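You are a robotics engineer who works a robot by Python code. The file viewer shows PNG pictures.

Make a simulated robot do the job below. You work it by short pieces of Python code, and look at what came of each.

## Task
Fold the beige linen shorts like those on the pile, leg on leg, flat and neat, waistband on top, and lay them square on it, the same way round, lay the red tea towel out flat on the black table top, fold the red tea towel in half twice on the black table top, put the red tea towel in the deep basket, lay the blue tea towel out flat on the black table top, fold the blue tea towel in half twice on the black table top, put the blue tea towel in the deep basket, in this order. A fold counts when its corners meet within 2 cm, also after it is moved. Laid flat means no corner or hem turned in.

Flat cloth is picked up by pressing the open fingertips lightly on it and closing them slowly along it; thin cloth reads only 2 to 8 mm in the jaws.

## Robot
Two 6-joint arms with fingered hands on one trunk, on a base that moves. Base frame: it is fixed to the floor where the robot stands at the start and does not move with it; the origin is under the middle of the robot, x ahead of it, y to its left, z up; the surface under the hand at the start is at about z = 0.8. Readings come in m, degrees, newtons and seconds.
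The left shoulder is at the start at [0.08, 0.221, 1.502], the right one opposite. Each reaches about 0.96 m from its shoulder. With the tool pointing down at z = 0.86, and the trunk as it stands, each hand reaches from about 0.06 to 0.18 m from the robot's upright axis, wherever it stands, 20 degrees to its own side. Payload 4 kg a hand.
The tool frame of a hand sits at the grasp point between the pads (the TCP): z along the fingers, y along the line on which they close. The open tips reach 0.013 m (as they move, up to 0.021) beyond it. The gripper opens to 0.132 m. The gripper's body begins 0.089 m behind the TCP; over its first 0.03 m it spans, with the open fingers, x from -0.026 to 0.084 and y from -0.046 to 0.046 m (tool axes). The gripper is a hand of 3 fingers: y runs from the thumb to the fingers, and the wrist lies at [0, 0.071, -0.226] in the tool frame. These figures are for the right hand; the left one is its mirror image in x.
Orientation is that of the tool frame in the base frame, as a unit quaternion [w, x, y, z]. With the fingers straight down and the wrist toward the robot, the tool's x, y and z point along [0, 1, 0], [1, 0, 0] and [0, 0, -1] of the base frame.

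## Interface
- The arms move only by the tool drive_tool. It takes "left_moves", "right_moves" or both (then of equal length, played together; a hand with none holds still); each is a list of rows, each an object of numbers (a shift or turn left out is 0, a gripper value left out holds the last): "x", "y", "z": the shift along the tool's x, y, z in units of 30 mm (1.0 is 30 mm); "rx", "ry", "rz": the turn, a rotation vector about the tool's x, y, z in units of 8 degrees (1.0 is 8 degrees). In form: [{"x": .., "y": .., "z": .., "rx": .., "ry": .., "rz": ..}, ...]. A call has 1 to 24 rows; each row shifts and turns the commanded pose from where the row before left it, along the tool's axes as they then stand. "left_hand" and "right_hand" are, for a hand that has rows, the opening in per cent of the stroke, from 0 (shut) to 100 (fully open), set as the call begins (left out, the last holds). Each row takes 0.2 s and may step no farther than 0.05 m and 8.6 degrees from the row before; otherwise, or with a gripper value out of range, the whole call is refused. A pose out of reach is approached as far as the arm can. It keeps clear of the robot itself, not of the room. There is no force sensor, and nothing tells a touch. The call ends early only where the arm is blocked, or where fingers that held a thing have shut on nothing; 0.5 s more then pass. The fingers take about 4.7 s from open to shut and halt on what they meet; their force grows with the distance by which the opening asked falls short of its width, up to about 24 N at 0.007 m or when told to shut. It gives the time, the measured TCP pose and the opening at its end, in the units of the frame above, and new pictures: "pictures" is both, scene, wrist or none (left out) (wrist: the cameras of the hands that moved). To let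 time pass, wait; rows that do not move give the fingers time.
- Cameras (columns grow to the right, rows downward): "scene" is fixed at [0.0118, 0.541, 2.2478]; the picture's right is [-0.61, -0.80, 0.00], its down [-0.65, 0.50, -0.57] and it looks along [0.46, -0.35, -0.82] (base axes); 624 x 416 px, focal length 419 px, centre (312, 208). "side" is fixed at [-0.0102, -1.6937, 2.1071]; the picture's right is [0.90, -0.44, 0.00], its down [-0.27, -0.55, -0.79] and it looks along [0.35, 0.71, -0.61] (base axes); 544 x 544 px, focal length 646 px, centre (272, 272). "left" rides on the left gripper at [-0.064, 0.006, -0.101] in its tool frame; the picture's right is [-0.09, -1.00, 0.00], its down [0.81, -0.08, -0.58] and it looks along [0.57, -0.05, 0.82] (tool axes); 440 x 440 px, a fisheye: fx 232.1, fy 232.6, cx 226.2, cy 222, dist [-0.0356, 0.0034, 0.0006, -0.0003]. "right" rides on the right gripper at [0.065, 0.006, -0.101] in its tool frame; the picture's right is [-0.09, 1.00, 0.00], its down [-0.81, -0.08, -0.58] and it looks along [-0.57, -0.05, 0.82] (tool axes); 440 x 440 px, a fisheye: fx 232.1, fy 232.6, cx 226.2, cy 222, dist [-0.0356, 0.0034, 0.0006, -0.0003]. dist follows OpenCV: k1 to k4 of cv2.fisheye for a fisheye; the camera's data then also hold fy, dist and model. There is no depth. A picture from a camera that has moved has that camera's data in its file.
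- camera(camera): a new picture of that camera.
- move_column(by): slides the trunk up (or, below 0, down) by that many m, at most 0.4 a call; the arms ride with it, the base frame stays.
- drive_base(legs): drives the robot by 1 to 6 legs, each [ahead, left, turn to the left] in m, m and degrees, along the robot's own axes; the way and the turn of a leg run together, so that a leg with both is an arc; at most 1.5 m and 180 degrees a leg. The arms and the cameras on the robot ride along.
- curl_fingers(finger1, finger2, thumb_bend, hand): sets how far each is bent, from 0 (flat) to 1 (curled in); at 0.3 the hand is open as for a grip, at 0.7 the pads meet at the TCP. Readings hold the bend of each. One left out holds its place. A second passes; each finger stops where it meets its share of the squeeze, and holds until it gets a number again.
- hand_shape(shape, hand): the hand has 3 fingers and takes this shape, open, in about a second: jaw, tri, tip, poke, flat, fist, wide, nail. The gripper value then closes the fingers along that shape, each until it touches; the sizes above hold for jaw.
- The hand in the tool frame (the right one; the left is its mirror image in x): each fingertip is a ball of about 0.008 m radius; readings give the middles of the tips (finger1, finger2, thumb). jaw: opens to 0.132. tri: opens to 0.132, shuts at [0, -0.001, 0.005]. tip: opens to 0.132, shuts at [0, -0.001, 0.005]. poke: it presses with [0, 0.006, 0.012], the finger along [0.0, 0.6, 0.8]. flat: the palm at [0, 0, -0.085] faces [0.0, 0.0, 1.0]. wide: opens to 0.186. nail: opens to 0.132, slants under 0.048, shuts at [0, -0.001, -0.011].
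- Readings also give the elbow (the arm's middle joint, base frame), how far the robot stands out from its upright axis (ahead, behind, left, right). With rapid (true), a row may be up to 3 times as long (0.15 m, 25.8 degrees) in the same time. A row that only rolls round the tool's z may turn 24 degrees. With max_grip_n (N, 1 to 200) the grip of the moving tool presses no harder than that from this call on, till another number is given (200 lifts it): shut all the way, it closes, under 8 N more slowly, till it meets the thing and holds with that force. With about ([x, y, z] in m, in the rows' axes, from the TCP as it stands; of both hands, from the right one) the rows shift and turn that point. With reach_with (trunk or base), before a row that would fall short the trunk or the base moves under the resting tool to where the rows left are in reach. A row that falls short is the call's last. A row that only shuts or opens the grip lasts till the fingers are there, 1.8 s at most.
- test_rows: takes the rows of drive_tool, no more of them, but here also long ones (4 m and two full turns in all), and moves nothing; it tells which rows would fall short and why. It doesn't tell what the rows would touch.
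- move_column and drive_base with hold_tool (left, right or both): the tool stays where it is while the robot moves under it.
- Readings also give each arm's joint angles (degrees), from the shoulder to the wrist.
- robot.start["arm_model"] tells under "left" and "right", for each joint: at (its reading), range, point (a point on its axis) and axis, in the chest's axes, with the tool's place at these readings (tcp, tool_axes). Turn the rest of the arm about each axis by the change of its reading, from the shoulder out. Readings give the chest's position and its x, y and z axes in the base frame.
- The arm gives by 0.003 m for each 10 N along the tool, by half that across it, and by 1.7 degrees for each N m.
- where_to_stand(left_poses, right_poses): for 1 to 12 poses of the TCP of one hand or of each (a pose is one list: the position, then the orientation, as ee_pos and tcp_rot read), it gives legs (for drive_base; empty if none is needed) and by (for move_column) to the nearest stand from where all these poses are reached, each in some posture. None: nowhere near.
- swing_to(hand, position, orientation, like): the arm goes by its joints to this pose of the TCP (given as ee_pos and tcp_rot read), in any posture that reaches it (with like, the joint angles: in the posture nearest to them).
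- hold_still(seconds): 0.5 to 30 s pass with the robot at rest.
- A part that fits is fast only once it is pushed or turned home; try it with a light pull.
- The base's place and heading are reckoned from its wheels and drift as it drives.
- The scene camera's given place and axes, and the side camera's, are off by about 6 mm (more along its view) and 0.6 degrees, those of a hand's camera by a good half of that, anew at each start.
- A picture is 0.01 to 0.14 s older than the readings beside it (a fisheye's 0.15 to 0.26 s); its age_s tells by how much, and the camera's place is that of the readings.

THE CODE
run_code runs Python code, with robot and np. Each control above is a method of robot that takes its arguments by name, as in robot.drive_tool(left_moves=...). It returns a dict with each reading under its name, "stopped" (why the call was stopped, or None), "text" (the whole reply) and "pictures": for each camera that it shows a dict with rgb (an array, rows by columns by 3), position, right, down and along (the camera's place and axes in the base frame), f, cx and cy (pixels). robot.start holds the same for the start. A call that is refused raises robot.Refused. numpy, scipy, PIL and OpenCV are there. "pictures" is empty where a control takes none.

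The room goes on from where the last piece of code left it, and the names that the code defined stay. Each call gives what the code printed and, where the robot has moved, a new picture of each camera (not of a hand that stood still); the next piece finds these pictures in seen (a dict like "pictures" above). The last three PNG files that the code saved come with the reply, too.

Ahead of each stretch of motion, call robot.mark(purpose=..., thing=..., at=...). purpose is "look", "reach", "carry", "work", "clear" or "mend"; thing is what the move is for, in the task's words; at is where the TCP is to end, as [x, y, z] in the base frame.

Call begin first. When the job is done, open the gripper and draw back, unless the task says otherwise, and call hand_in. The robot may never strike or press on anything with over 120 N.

Request:
begin()

```text
The code runs in /workdir/runs/start0.
time_s: 0.0
left_ee_pos: [0.7281, 0.2211, 1.0407]
left_tcp_rot: [0.175, 0.685, 0.685, 0.175]
left_grip_width: 0.1318
left_shape: jaw
left_bend: [0.3, 0.3, 0.3]
left_fingertips: [[-0.0128, 0.0742, 0.0049], [0.0117, 0.0741, 0.0048], [-0.0003, -0.0741, 0.004]]
left_joint angles: [0.0, 37.1, 0.0, 67.5, -0.1, -115.8, 0.0]
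left_elbow: [0.337, 0.221, 1.226]
right_ee_pos: [0.6792, -0.0725, 1.039]
right_tcp_rot: [-0.001, 0.707, 0.707, -0.001]
right_grip_width: 0.1318
right_shape: jaw
right_bend: [0.3, 0.3, 0.3]
right_fingertips: [[0.0125, 0.0733, 0.0054], [-0.0118, 0.0741, 0.0046], [-0.0002, -0.0756, 0.0036]]
right_joint angles: [-12.5, 66.4, 0.0, 9.5, 8.8, -114.9, 13.4]
right_elbow: [0.43, -0.143, 1.387]
trunk travel left (down, up): [-0.755, 0.085]
robot x, y, heading: [-0.0028, -0.002, 0.1]
stands out: [0.81, 0.29, 0.29, 0.31]
chest position: [0.006, 0.0007, 1.5021]
chest axes: [[1.0, 0.0, -0.004], [0.0, 1.0, -0.0005], [0.004, 0.0005, 1.0]]
at 0 s; pictures: scene, right, left, side
```

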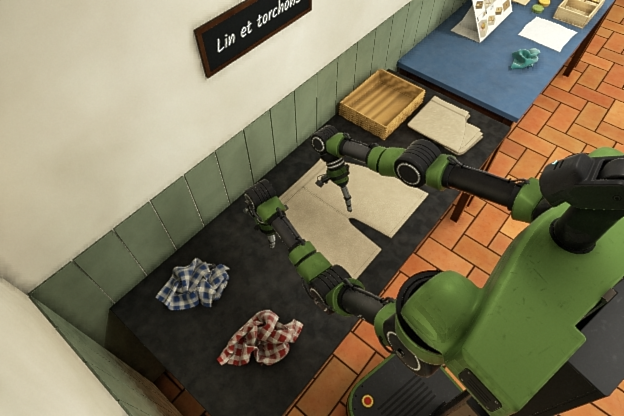

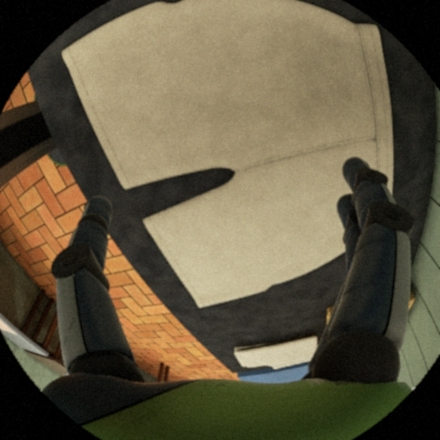

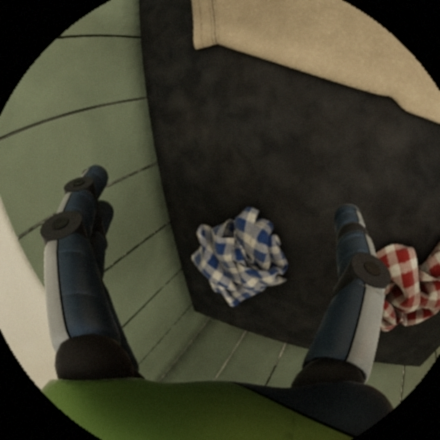

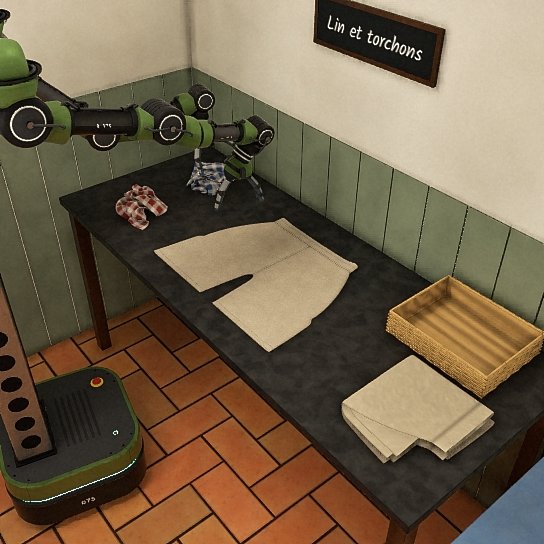

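```python
import numpy as np, cv2, json
from PIL import Image
s=robot.start
for k,v in s.items():
    if k not in('pictures','text'): print(k,v)
for k,p in s['pictures'].items():
    print(k,{a:(b if a!='rgb' else b.shape) for a,b in p.items()})
def up(img,box,sc,name):
    x0,y0,x1,y1=box
    im=cv2.resize(img[y0:y1,x0:x1],None,fx=sc,fy=sc,interpolation=cv2.INTER_CUBIC)
    Image.fromarray(im).save(name)
P=s['pictures']
up(P['side']['rgb'],(320,260,544,490),4,'a.png')
up(P['scene']['rgb'],(320,50,520,190),5,'b.png')
up(P['side']['rgb'],(100,140,380,370),4,'c.png')
```

```text
stopped None
time_s 0.0
left_ee_pos [0.7281, 0.2211, 1.0407]
left_tcp_rot [0.175, 0.685, 0.685, 0.175]
left_grip_width 0.1318
left_shape jaw
left_bend [0.3, 0.3, 0.3]
left_fingertips [[-0.0128, 0.0742, 0.0049], [0.0117, 0.0741, 0.0048], [-0.0003, -0.0741, 0.004]]
left_joint angles [0.0, 37.1, 0.0, 67.5, -0.1, -115.8, 0.0]
left_elbow [0.337, 0.221, 1.226]
right_ee_pos [0.6792, -0.0725, 1.039]
right_tcp_rot [-0.001, 0.707, 0.707, -0.001]
right_grip_width 0.1318
right_shape jaw
right_bend [0.3, 0.3, 0.3]
right_fingertips [[0.0125, 0.0733, 0.0054], [-0.0118, 0.0741, 0.0046], [-0.0002, -0.0756, 0.0036]]
right_joint angles [-12.5, 66.4, 0.0, 9.5, 8.8, -114.9, 13.4]
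right_elbow [0.43, -0.143, 1.387]
trunk travel left (down, up) [-0.755, 0.085]
robot x, y, heading [-0.0028, -0.002, 0.1]
stands out [0.81, 0.29, 0.29, 0.31]
chest position [0.006, 0.0007, 1.5021]
chest axes [[1.0, 0.0, -0.004], [0.0, 1.0, -0.0005], [0.004, 0.0005, 1.0]]
arm_model {'left': {'at': [-0.04, 37.12, 0.0, 67.46, -0.06, -115.76, 0.0], 'range': [[-107.0, 107.0], [-66.0, 124.0], [0.0, 0.0], [2.0, 147.0], [-164.0, 164.0], [-115.0, 115.0], [-172.0, 172.0]], 'point': [[0.0736, 0.2201, 0.1041], [0.074, 0.2201, 0.0005], [0.1423, 0.2201, -0.0889], [0.3317, 0.2201, -0.2745], [0.4472, 0.22, -0.2832], [0.672, 0.2198, -0.2238], [0.6588, 0.2199, -0.2925]], 'axis': [[-0.004, -0.0005, 1.0], [-0.0007, -1.0, -0.0005], [0.0, 0.0, 0.0], [-0.0007, -1.0, -0.0005], [-0.9668, 0.0008, -0.2557], [-0.0005, -1.0, -0.0014], [0.1899, -0.0015, 0.9818]], 'slides': [False, False, False, False, False, False, False], 'tcp': [0.7198, 0.2201, -0.4553], 'tool_axes': [[0.0005, 1.0, 0.0014], [0.8741, -0.0011, 0.4857], [0.4857, 0.001, -0.8741]]}, 'right': {'at': [-12.53, 66.45, 0.0, 9.53, 8.81, -114.92, 13.41], 'range': [[-107.0, 107.0], [-66.0, 124.0], [0.0, 0.0], [2.0, 147.0], [-164.0, 164.0], [-115.0, 115.0], [-172.0, 172.0]], 'point': [[0.0736, -0.2216, 0.1039], [0.074, -0.2215, 0.0003], [0.1749, -0.1991, -0.0442], [0.4248, -0.1436, -0.1133], [0.5198, -0.1225, -0.1763], [0.7402, -0.0736, -0.2317], [0.6956, -0.0735, -0.2856]], 'axis': [[0.004, 0.0005, -1.0], [0.2169, -0.9762, 0.0004], [0.0, 0.0, 0.0], [0.2169, -0.9762, 0.0004], [0.948, 0.2106, -0.2385], [0.1787, -0.9726, -0.1484], [-0.6382, 0.0002, -0.7699]], 'slides': [False, False, False, False, False, False, False], 'tcp': [0.6709, -0.0735, -0.4578], 'tool_axes': [[-0.0001, 1.0, 0.0004], [1.0, 0.0001, 0.006], [0.006, 0.0004, -1.0]]}}
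scene {'position': array([0.0118, 0.541 , 2.2478]), 'right': array([-0.606 , -0.7955,  0.    ]), 'down': array([-0.6524,  0.497 , -0.5721]), 'along': array([ 0.4551, -0.3467, -0.8202]), 'f': 418.9, 'cx': 312.0, 'cy': 208.0, 'age_s': 0.073, 'rgb': (416, 624, 3)}
right {'position': array([ 0.6853, -0.0075,  1.1398]), 'right': array([ 0.9956, -0.0937, -0.0019]), 'down': array([-0.0755, -0.8139,  0.5762]), 'along': array([-0.0554, -0.5735, -0.8174]), 'f': 232.1, 'cx': 226.2, 'cy': 222.0, 'fy': 232.6, 'dist': array([-0.0356,  0.0034,  0.0006, -0.0003]), 'model': 'fisheye', 'age_s': 0.217, 'rgb': (440, 440, 3)}
left {'position': array([0.6858, 0.1569, 1.1321]), 'right': array([-0.8745, -0.0914, -0.4764]), 'down': array([-0.3406,  0.8151,  0.4687]), 'along': array([ 0.3455,  0.572 , -0.7439]), 'f': 232.1, 'cx': 226.2, 'cy': 222.0, 'fy': 232.6, 'dist': array([-0.0356,  0.0034,  0.0006, -0.0003]), 'model': 'fisheye', 'age_s': 0.194, 'rgb': (440, 440, 3)}
side {'position': array([-0.0102, -1.6937,  2.1071]), 'right': array([ 0.8967, -0.4427,  0.    ]), 'down': array([-0.2699, -0.5466, -0.7927]), 'along': array([ 0.351 ,  0.7108, -0.6096]), 'f': 646.0, 'cx': 272.0, 'cy': 272.0, 'age_s': 0.123, 'rgb': (544, 544, 3)}
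at 0 s; pictures: a.png, b.png, c.png
```

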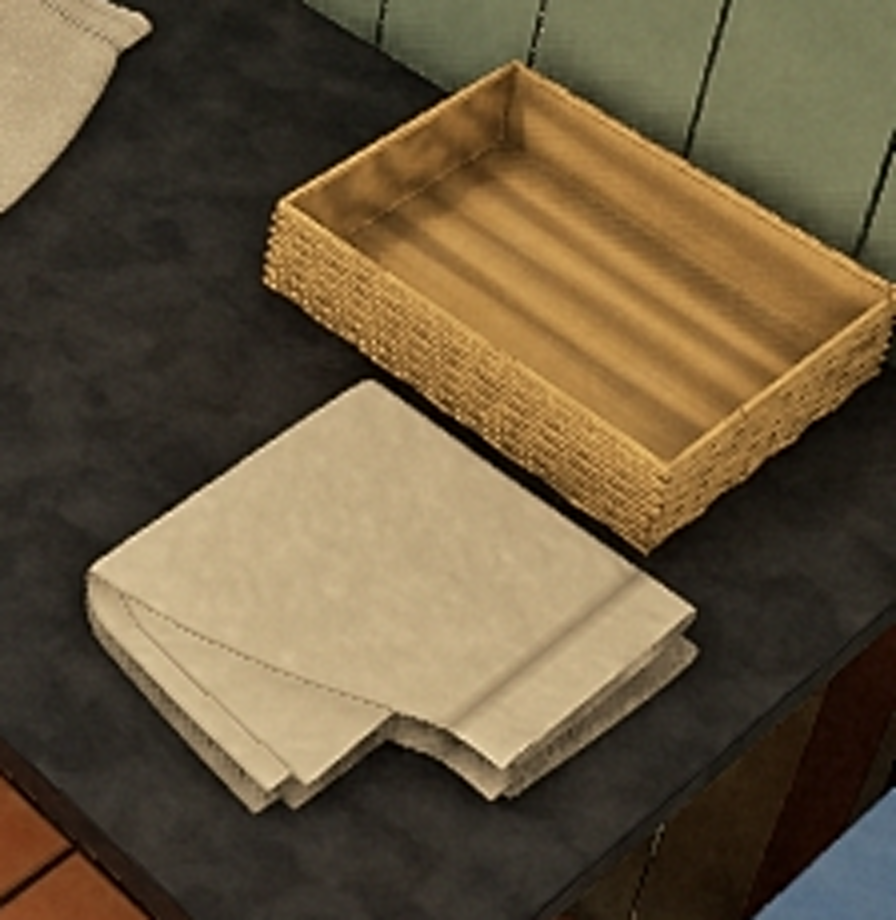

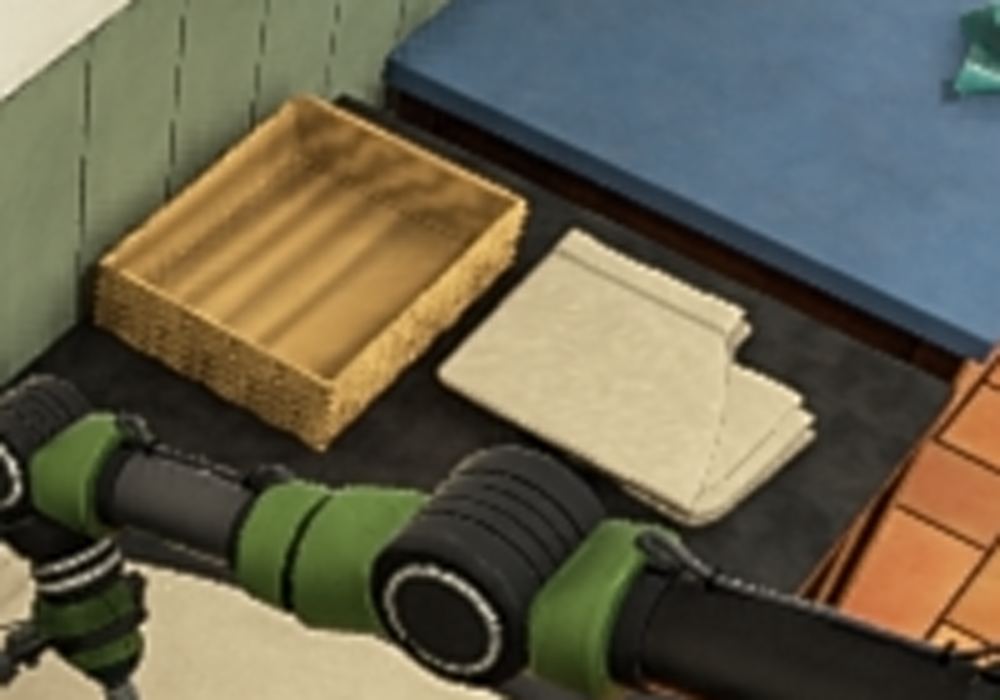

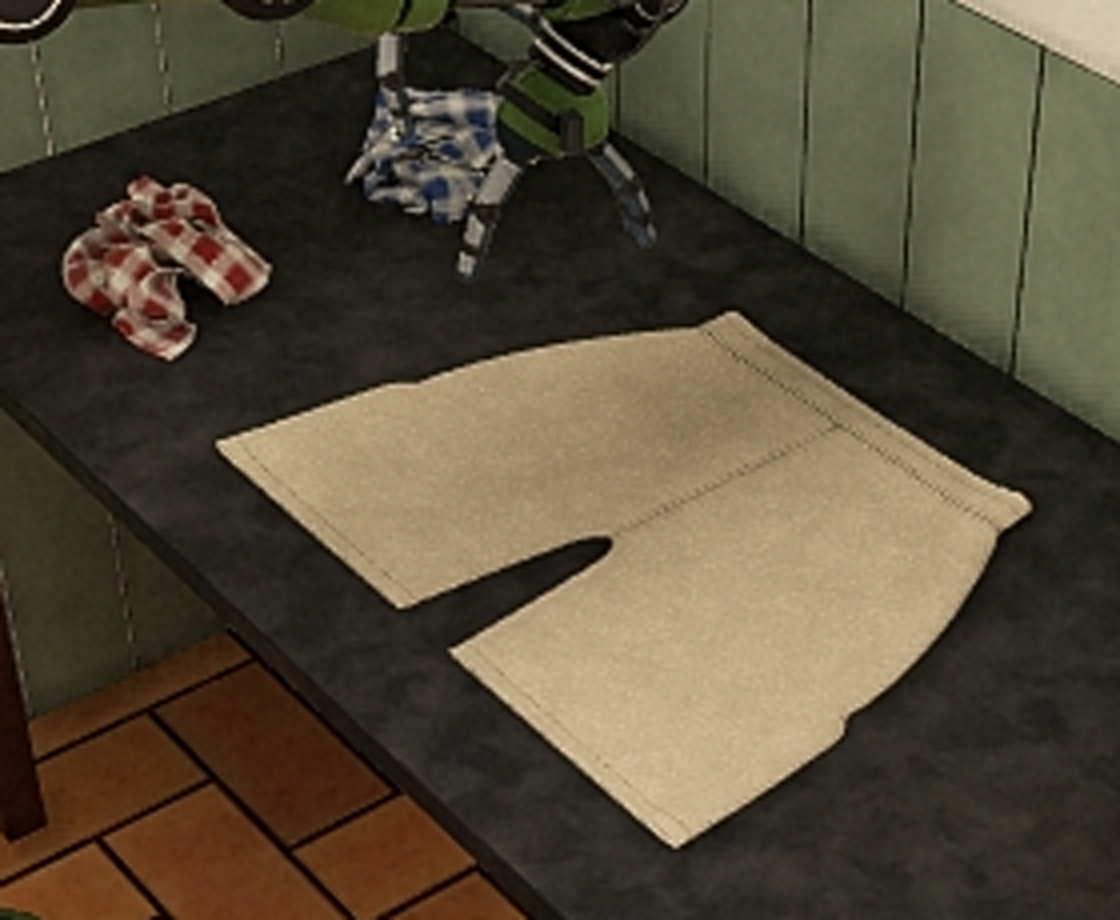

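```python
from scipy.spatial.transform import Rotation as Rot
def Rq(q): return Rot.from_quat([q[1],q[2],q[3],q[0]]).as_matrix()
def qR(R):
    q=Rot.from_matrix(R).as_quat(); return [q[3],q[0],q[1],q[2]]
def proj(c,X):
    X=np.asarray(X,float); d=X-c['position']
    x=d@c['right']; y=d@c['down']; z=d@c['along']
    if c.get('model')=='fisheye':
        r=np.hypot(x,y); th=np.arctan2(r,z); k=c['dist']
        td=th*(1+k[0]*th**2+k[1]*th**4+k[2]*th**6+k[3]*th**8)
        sc=td/np.maximum(r,1e-9)
        return np.stack([c['cx']+c['f']*x*sc,c['cy']+c['fy']*y*sc],-1)
    return np.stack([c['cx']+c['f']*x/z,c['cy']+c['f']*y/z],-1)
def ray(c,u,v):
    if c.get('model')=='fisheye':
        a=(u-c['cx'])/c['f']; b=(v-c['cy'])/c['fy']; td=np.hypot(a,b); k=c['dist']; th=td
        for i in range(20): th=td/(1+k[0]*th**2+k[1]*th**4+k[2]*th**6+k[3]*th**8)
        s=np.sin(th)/max(td,1e-9)
        d=a*s*c['right']+b*s*c['down']+np.cos(th)*c['along']
    else:
        d=(u-c['cx'])/c['f']*c['right']+(v-c['cy'])/c['f']*c['down']+c['along']
    return d/np.linalg.norm(d)
def hit(c,u,v,z=0.8):
    d=ray(c,u,v); return c['position']+d*(z-c['position'][2])/d[2]
def tri(*obs):
    A=np.zeros((3,3)); b=np.zeros(3)
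    for c,u,v in obs:
        d=ray(c,u,v); M=np.eye(3)-np.outer(d,d); A+=M; b+=M@c['position']
    X=np.linalg.solve(A,b)
    return X,[round(float(np.linalg.norm(np.cross(X-c['position'],ray(c,u,v)))),4) for c,u,v in obs]
def ortho(c,xr,yr,z=0.8,res=0.001,grid=0.05,gain=1.0):
    # picture: up = +x, left = +y
    xs=np.arange(xr[1],xr[0],-res); ys=np.arange(yr[1],yr[0],-res)
    Y,X=np.meshgrid(ys,xs); pts=np.stack([X,Y,np.full_like(X,z)],-1)
    uv=proj(c,pts).astype(np.float32)
    im=cv2.remap(c['rgb'],uv[...,0],uv[...,1],cv2.INTER_CUBIC)
    im=np.clip(im.astype(float)*gain,0,255).astype(np.uint8)
    if grid:
        ov=im.copy()
        for gx in np.arange(np.ceil(xr[0]/grid)*grid,xr[1],grid):
            r=int(round((xr[1]-gx)/res)); cv2.line(ov,(0,r),(im.shape[1],r),(0,255,255),1)
        for gy in np.arange(np.ceil(yr[0]/grid)*grid,yr[1],grid):
            q=int(round((yr[1]-gy)/res)); cv2.line(ov,(q,0),(q,im.shape[0]),(0,255,255),1)
        im=cv2.addWeighted(ov,0.25,im,0.75,0)
        for gx in np.arange(np.ceil(xr[0]/grid)*grid,xr[1],grid):
            r=int(round((xr[1]-gx)/res)); cv2.putText(im,'%.2f'%gx,(0,r-2),0,0.38,(255,255,0),1)
        for gy in np.arange(np.ceil(yr[0]/grid)*grid,yr[1],grid):
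            q=int(round((yr[1]-gy)/res)); cv2.putText(im,'%.2f'%gy,(q-14,10),0,0.38,(255,255,0),1)
    return im
def save(im,n): Image.fromarray(im).save(n)
save(ortho(P['side'],(0.2,1.2),(-1.2,1.0),res=0.0015,grid=0.1),'a.png')
save(ortho(P['scene'],(0.2,1.2),(-1.2,1.0),res=0.0015,grid=0.1),'b.png')
save(ortho(P['right'],(0.2,1.2),(-1.2,1.0),res=0.0015,grid=0.1),'c.png')
```

```text
at 0 s; pictures: a.png, b.png, c.png
```

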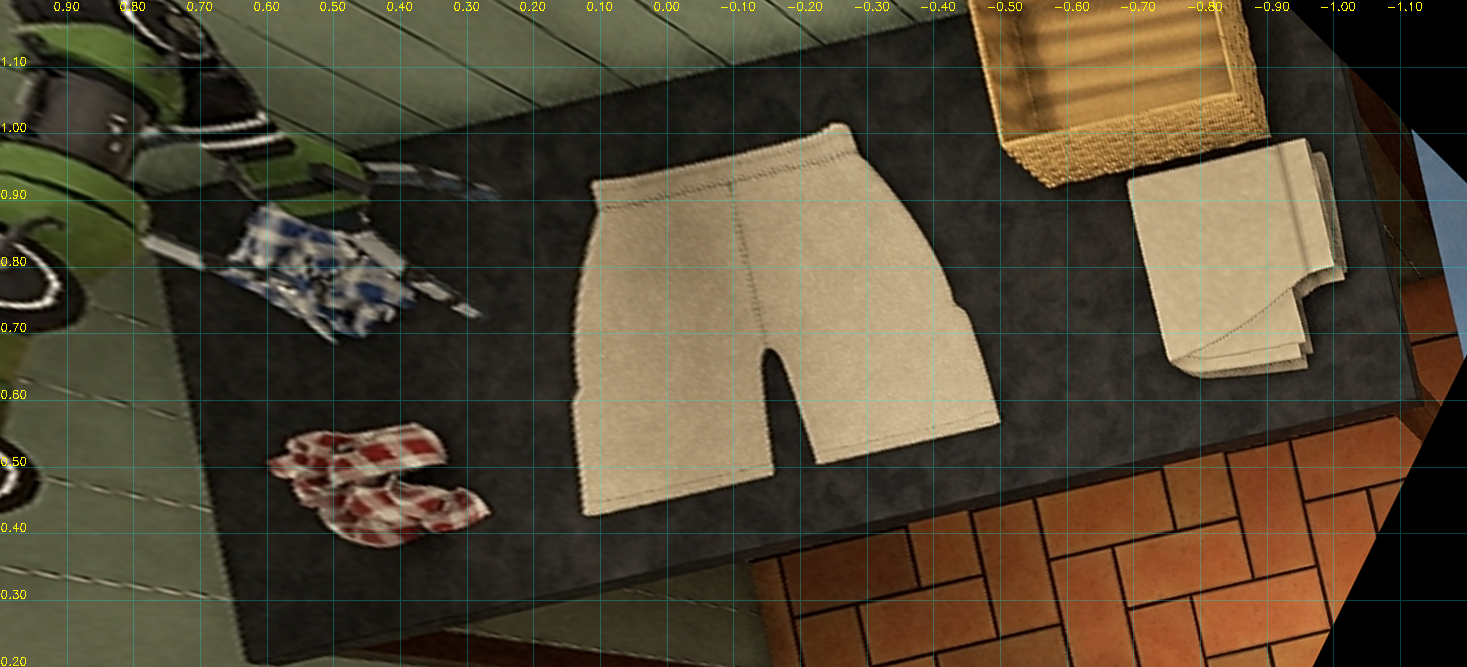

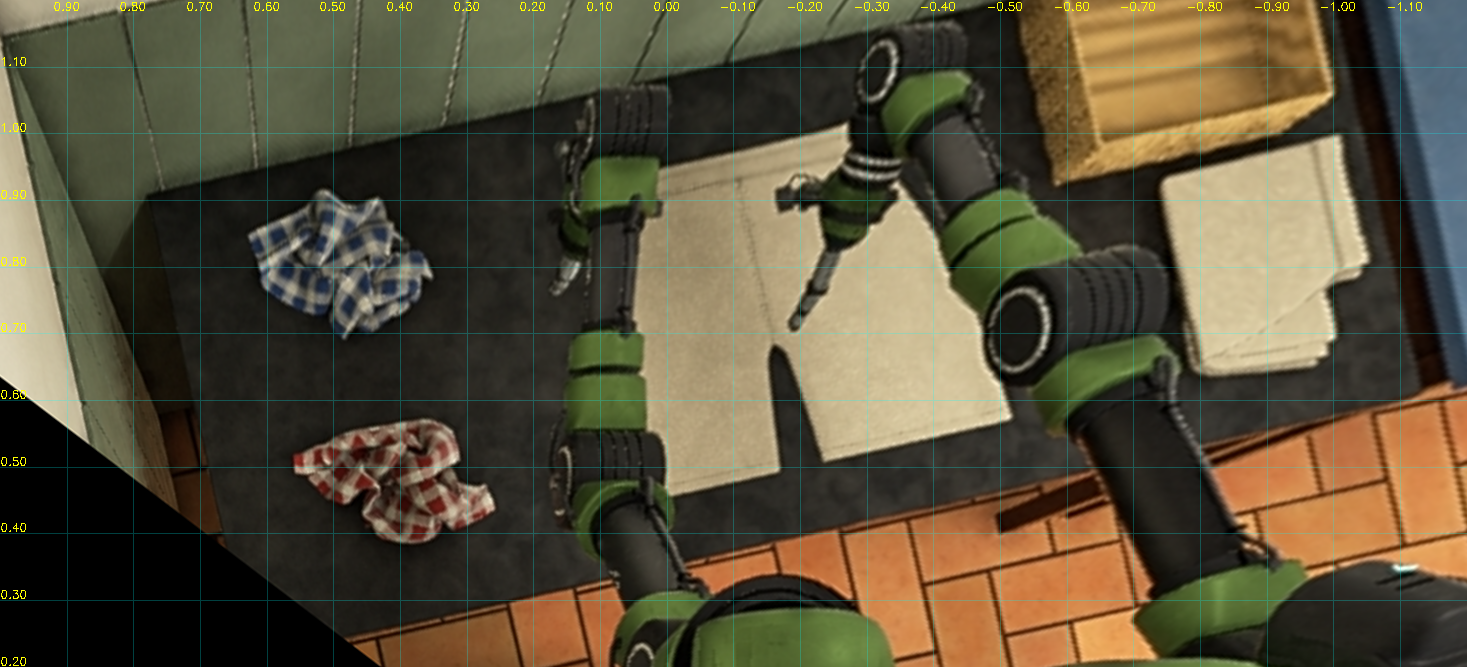

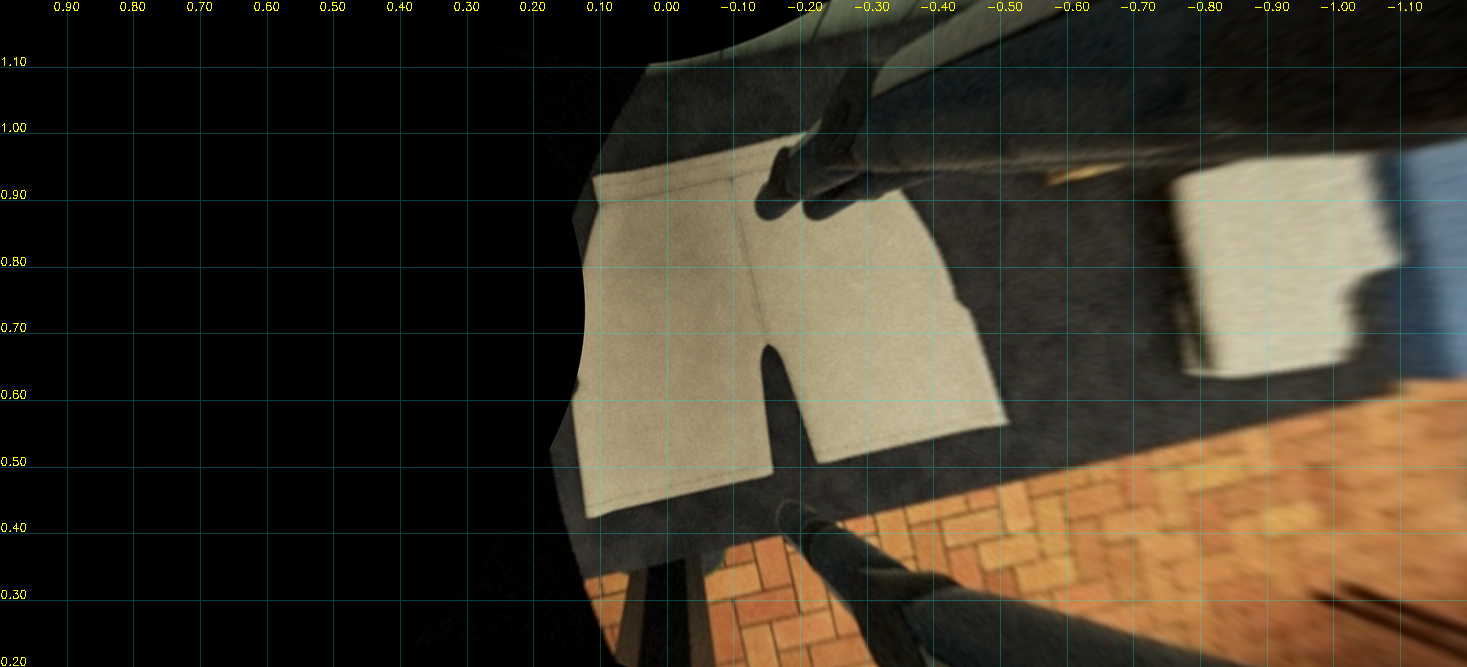

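```python
import time
up(P['scene']['rgb'],(440,0,624,90),6,'a.png')
up(P['right']['rgb'],(0,0,440,440),2.5,'b.png')
up(P['left']['rgb'],(0,0,440,440),2.5,'c.png')
sd,sc,rc,lc=P['side'],P['scene'],P['right'],P['left']
def S(x,y): return (sd,320+(x+.5)/4-.5,260+(y+.5)/4-.5)
def C(x,y): return (sc,320+(x+.5)/5-.5,50+(y+.5)/5-.5)
def S2(x,y): return (sd,100+(x+.5)/4-.5,140+(y+.5)/4-.5)
print('basket top near-left',tri(S(279,204),C(329,383)))
print('basket bot near-left',tri(S(265,284),C(322,449)))
print('basket top near-right',tri(S(667,468),C(527,203)))
print('basket top far-left',tri(S(516,63),C(101,263)))
print('basket top far-right',tri(S(896,292),C(300,97)))
print('pile far-left',tri(S(368,379),C(438,373)))
print('pile far-right',tri(S(696,610),C(575,229)))
print('pile waist near',tri(S(505,767),C(744,310)))
print('pile near-left',tri(S(89,573),C(692,511)))
print('hem R outer',tri(S2(679,848),(rc,199,307)))
print('hem R inner',tri(S2(450,652),(rc,143,219)))
print('hem L inner',tri(S2(401,608),(rc,124,189)))
print('hem L outer',tri(S2(216,443),(rc,62,52)))
print('crotch',tri(S2(611,542),(rc,235,173)))
```

```text
basket top near-left (array([ 0.92257552, -0.57878539,  0.88419895]), [0.005, 0.005])
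basket bot near-left (array([ 0.9178771 , -0.57913654,  0.80563998]), [0.0022, 0.0022])
basket top near-right (array([ 0.992101  , -0.90662271,  0.88571852]), [0.001, 0.001])
basket top far-left (array([ 1.18131981, -0.51973429,  0.88090596]), [0.0023, 0.0023])
basket top far-right (array([ 1.2523646 , -0.84444971,  0.8814315 ]), [0.0023, 0.0023])
pile far-left (array([ 0.9074767 , -0.71490383,  0.83273388]), [0.002, 0.002])
pile far-right (array([ 0.97262585, -0.97388187,  0.83070939]), [0.0022, 0.0022])
pile waist near (array([ 0.78838248, -1.01680217,  0.83145043]), [0.0026, 0.0026])
pile near-left (array([ 0.64353795, -0.77694769,  0.82869278]), [0.0008, 0.0008])
hem R outer (array([ 0.56809576, -0.50419713,  0.80329051]), [0.0007, 0.0007])
hem R inner (array([ 0.50650234, -0.22579674,  0.79793909]), [0.0008, 0.0008])
hem L inner (array([ 0.49018936, -0.15908104,  0.79966777]), [0.0004, 0.0004])
hem L outer (array([0.42769386, 0.11736081, 0.80317139]), [0.0006, 0.0006])
crotch (array([ 0.68186219, -0.15301808,  0.79693194]), [0.0033, 0.0033])
at 0 s; pictures: a.png, b.png, c.png
```

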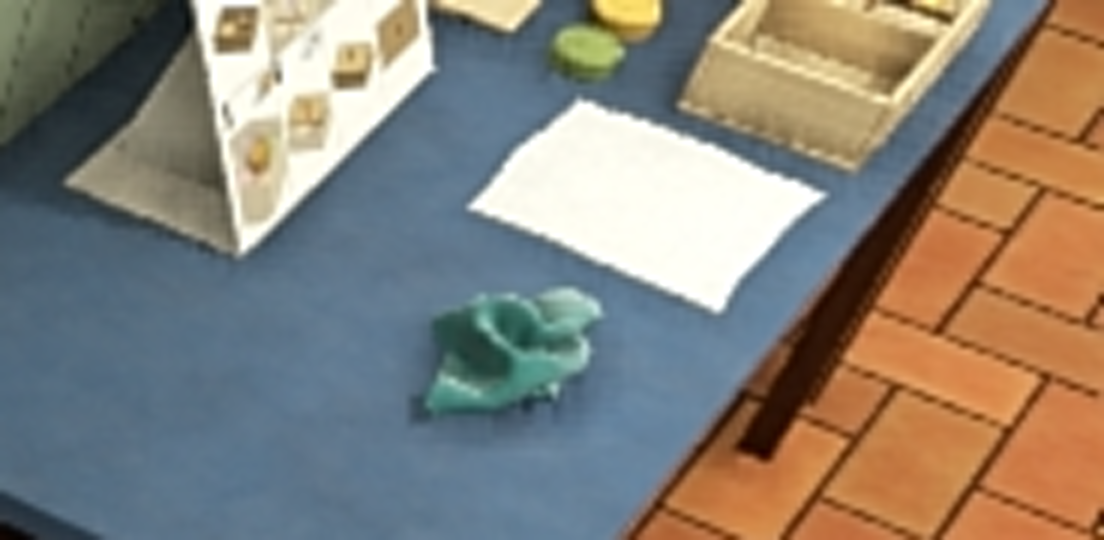

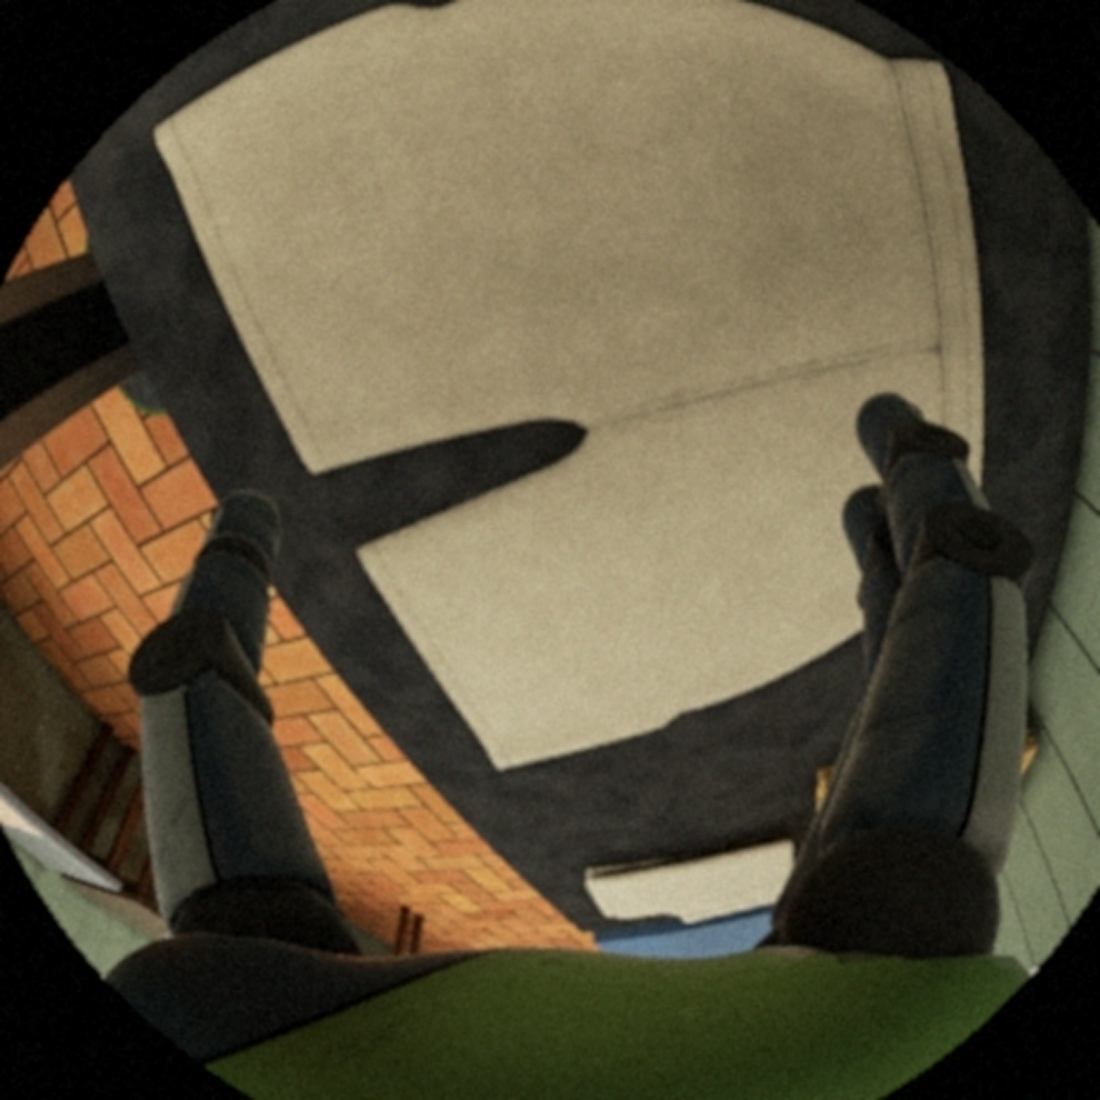

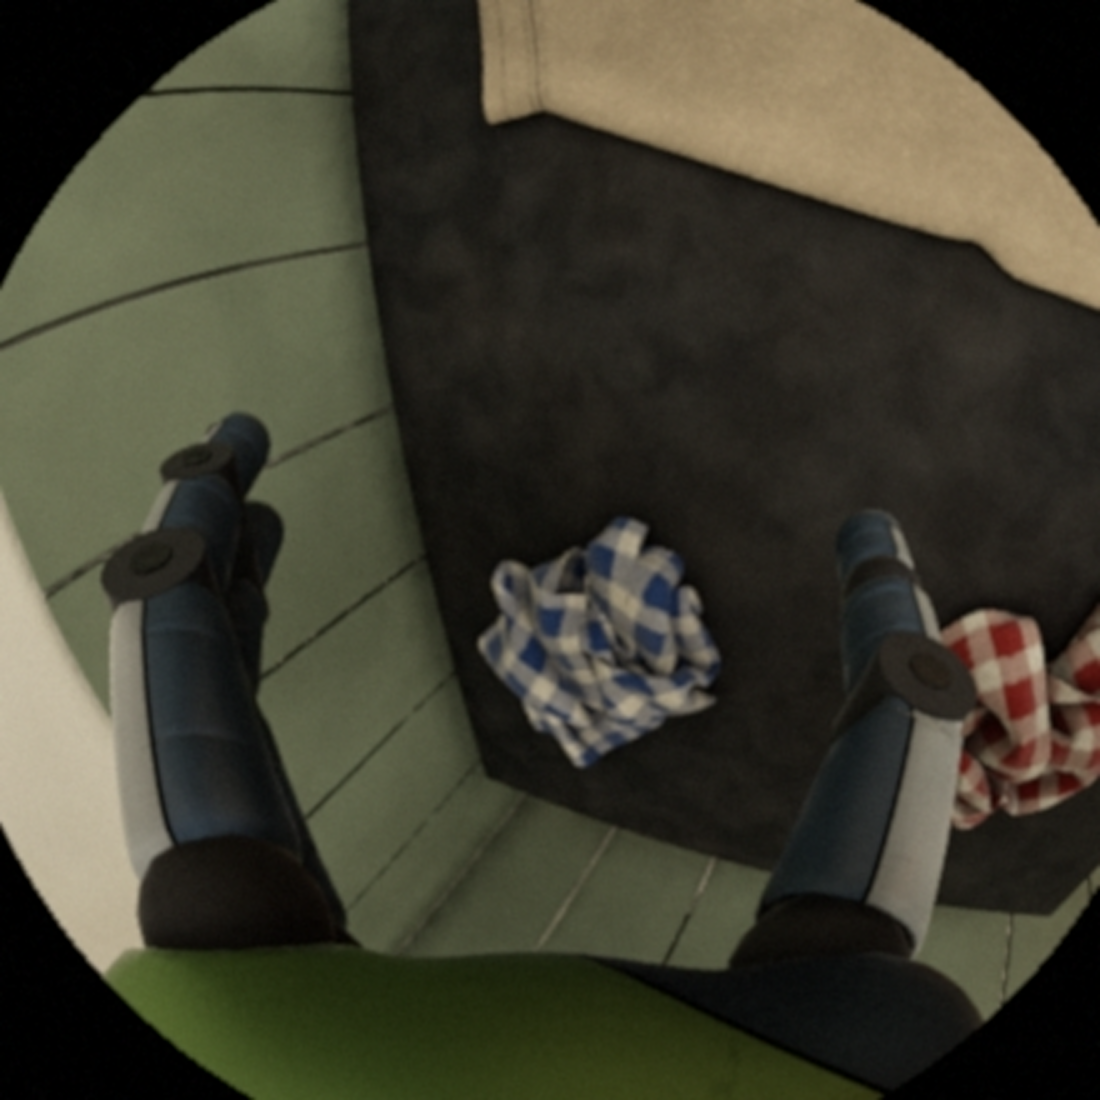

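```python
TH=np.radians(12.6)
RT=Rot.from_euler('z',TH).as_matrix()   # table -> base
def T2B(p): return RT@np.asarray(p,float)
def B2T(p): return RT.T@np.asarray(p,float)
def camT(c):
    d=dict(c)
    for k in('position','right','down','along'): d[k]=RT.T@np.asarray(c[k])
    return d
AM=robot.start['arm_model']
IDX=[0,1,3,4,5,6]
def fk(h,q,full=False):
    m=AM[h]; R=np.eye(3); t=np.zeros(3); pts=[]; axs=[]
    for i in range(7):
        if i==2: continue
        a=np.array(m['axis'][i]); a=a/np.linalg.norm(a); p=np.array(m['point'][i])
        pts.append(R@p+t); axs.append(R@a)
        Ri=Rot.from_rotvec(a*np.radians(q[i]-m['at'][i])).as_matrix()
        t=R@(p-Ri@p)+t; R=R@Ri
    pos=R@np.array(m['tcp'])+t; Rt=R@np.array(m['tool_axes']).T
    return (pos,Rt,np.array(pts),np.array(axs)) if full else (pos,Rt)
def ik(h,pos,R,q0,it=60):
    q=np.array(q0,float); rg=np.array(AM[h]['range'])
    for k in range(it):
        p,Rc,pts,axs=fk(h,q,True)
        e=np.r_[pos-p,0.3*Rot.from_matrix(R@Rc.T).as_rotvec()]
        if np.linalg.norm(e)<2e-4: break
        J=np.vstack([np.cross(axs,p-pts).T,0.3*axs.T])
        dq=J.T@np.linalg.solve(J@J.T+1e-4*np.eye(6),e)
        n=np.abs(dq).max()
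        if n>0.35: dq*=0.35/n
        q[IDX]+=np.degrees(dq); q=np.clip(q,rg[:,0],rg[:,1])
    return q,np.linalg.norm(e)
def margin(h,q):
    rg=np.array(AM[h]['range']); return min(min(q[i]-rg[i,0],rg[i,1]-q[i]) for i in IDX)
# stand = (u,v,heading in table frame deg, chest z)
def toChest(stand,p,R):
    Rs=Rot.from_euler('z',stand[2],degrees=True).as_matrix()
    return Rs.T@(np.asarray(p,float)-np.array([stand[0],stand[1],stand[3]]))-np.array([0.008,0.002,0]),Rs.T@R
def ori(yaw,tilt=0,roll=0):
    # yaw: heading of tool y (thumb->fingers) in table frame; tilt>0 about tool x leans the hand's body toward the thumb side; roll about tool y
    y=np.array([np.cos(np.radians(yaw)),np.sin(np.radians(yaw)),0]); z=np.array([0,0,-1.]); x=np.cross(y,z)
    return np.c_[x,y,z]@Rot.from_euler('x',-tilt,degrees=True).as_matrix()@Rot.from_euler('y',roll,degrees=True).as_matrix()
def solve(h,stand,p,R,seeds=None):
    pc,Rc=toChest(stand,p,R); out=[]
    if seeds is None:
        seeds=[[0,50,0,60,a,b,c] for a,b,c in[(0,-80,0),(0,-50,120),(0,-50,-120),(60,-60,90),(-60,-60,-90),(60,-60,-90),(-60,-60,90)]]
    for sd_ in seeds:
        q,e=ik(h,pc,Rc,sd_)
        if e<1e-3 and not any(np.abs(q-o).max()<2 for o in out): out.append(q)
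    return out
for h in('left','right'):
    print(h,fk(h,robot.start[h+'_joint angles'])[0])
pts=dict(hemRo=(0.568,-0.504),hemRi=(0.5065,-0.2258),hemLi=(0.490,-0.159),hemLo=(0.4277,0.1174),crotch=(0.682,-0.153),pfl=(0.9075,-0.7149),pfr=(0.9726,-0.9739),pwn=(0.7884,-1.0168),pnl=(0.6435,-0.7769),b1=(0.9226,-0.5788),b2=(0.992,-0.9066),b3=(1.1813,-0.5197),b4=(1.2524,-0.8444))
for k,v in pts.items(): print(k,B2T([*v,0])[:2].round(3))
save(ortho(camT(sd),(0.3,1.15),(-1.3,0.7),res=0.0013,grid=0.1),'a.png')
save(ortho(camT(sd),(0.4,1.0),(-0.7,0.1),res=0.0007,grid=0.05),'b.png')
save(ortho(camT(sd),(0.4,0.85),(-1.25,-0.8),z=0.831,res=0.0005,grid=0.05),'c.png')
for yaw in range(-180,180,30):
    print(yaw,[(h,[q[IDX].round(0).tolist() for q in solve(h,(0,0,0,1.40),[0.65,0.2 if h=='left' else -0.2,0.81],ori(yaw))]) for h in('right',)])
```

```text
left [ 0.71960545  0.22071437 -0.45528732]
right [ 0.67049565 -0.07394425 -0.4584959 ]
hemRo [ 0.444 -0.616]
hemRi [ 0.445 -0.331]
hemLi [ 0.444 -0.262]
hemLo [0.443 0.021]
crotch [ 0.632 -0.298]
pfl [ 0.73  -0.896]
pfr [ 0.737 -1.163]
pwn [ 0.548 -1.164]
pnl [ 0.459 -0.899]
b1 [ 0.774 -0.766]
b2 [ 0.77  -1.101]
b3 [ 1.039 -0.765]
b4 [ 1.038 -1.097]
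-180 [('right', [])]
-150 [('right', [[2.0, 20.0, 72.0, 23.0, -59.0, 142.0]])]
-120 [('right', [[5.0, 25.0, 65.0, 37.0, -74.0, 110.0]])]
-90 [('right', [[5.0, 32.0, 52.0, 40.0, -89.0, 83.0]])]
-60 [('right', [[4.0, 42.0, 35.0, 33.0, -101.0, 55.0]])]
-30 [('right', [])]
0 [('right', [])]
30 [('right', [])]
60 [('right', [[-8.0, 43.0, 33.0, -31.0, -101.0, -52.0]])]
90 [('right', [[-9.0, 33.0, 51.0, -39.0, -91.0, -79.0]])]
120 [('right', [[-9.0, 26.0, 63.0, -38.0, -76.0, -106.0]])]
150 [('right', [[-6.0, 20.0, 71.0, -26.0, -60.0, -137.0]])]
at 0 s; pictures: a.png, b.png, c.png
```

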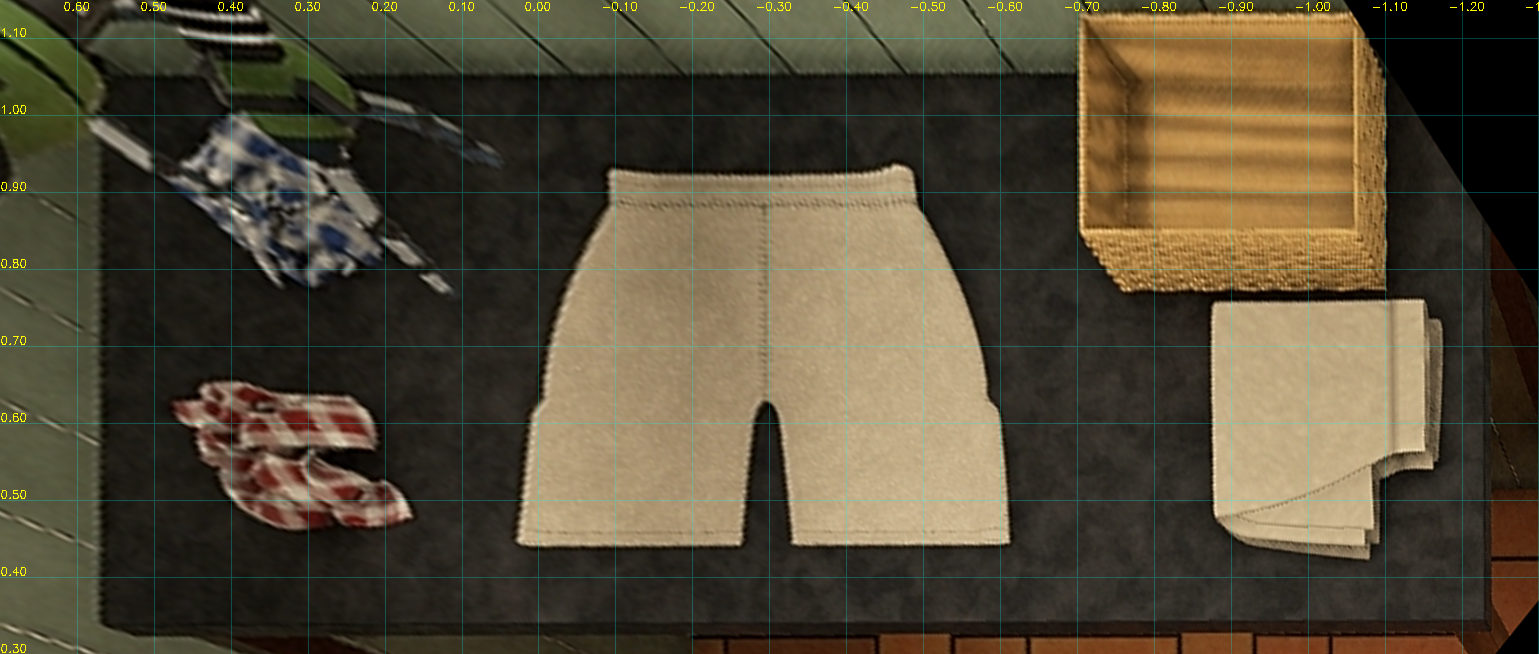

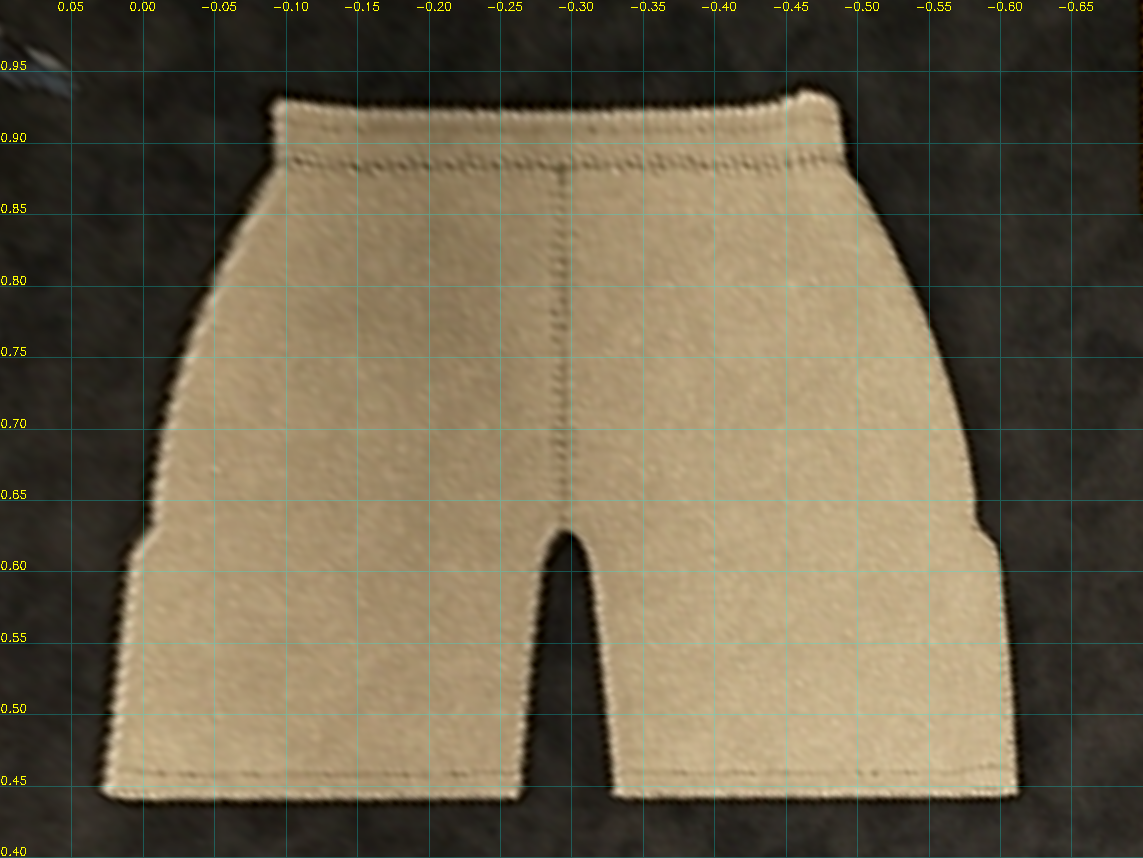

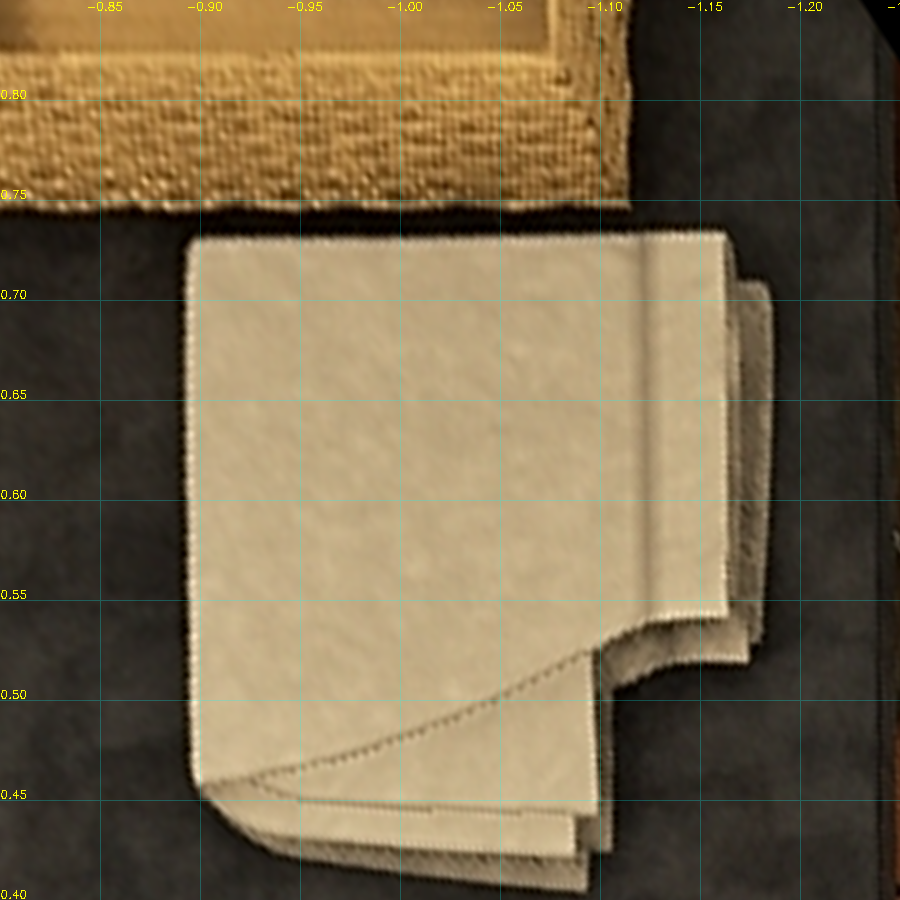

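```python
def draw(c,pts,sc_=2,col=(255,0,255)):
    im=cv2.resize(c['rgb'],None,fx=sc_,fy=sc_,interpolation=cv2.INTER_CUBIC).copy()
    for p in pts:
        u,v=(proj(c,p)+.5)*sc_-.5
        cv2.circle(im,(int(round(u)),int(round(v))),3,col,-1)
    return im
pp=[(x,y,z) for x in(-0.1,0,0.1,0.2,0.29) for y in(0,) for z in(0.3,0.8,1.0,1.2)]
save(draw(sd,pp),'a.png'); save(draw(sc,pp),'b.png')
print(hit(sd,52,455,0.3),hit(sd,14,462,0.3),hit(sd,97,381,0.3))
```

```text
[-0.07700123 -0.16267129  0.3       ] [-0.19569696 -0.13513664  0.3       ] [0.14184893 0.10159868 0.3       ]
at 0 s; pictures: a.png, b.png
```

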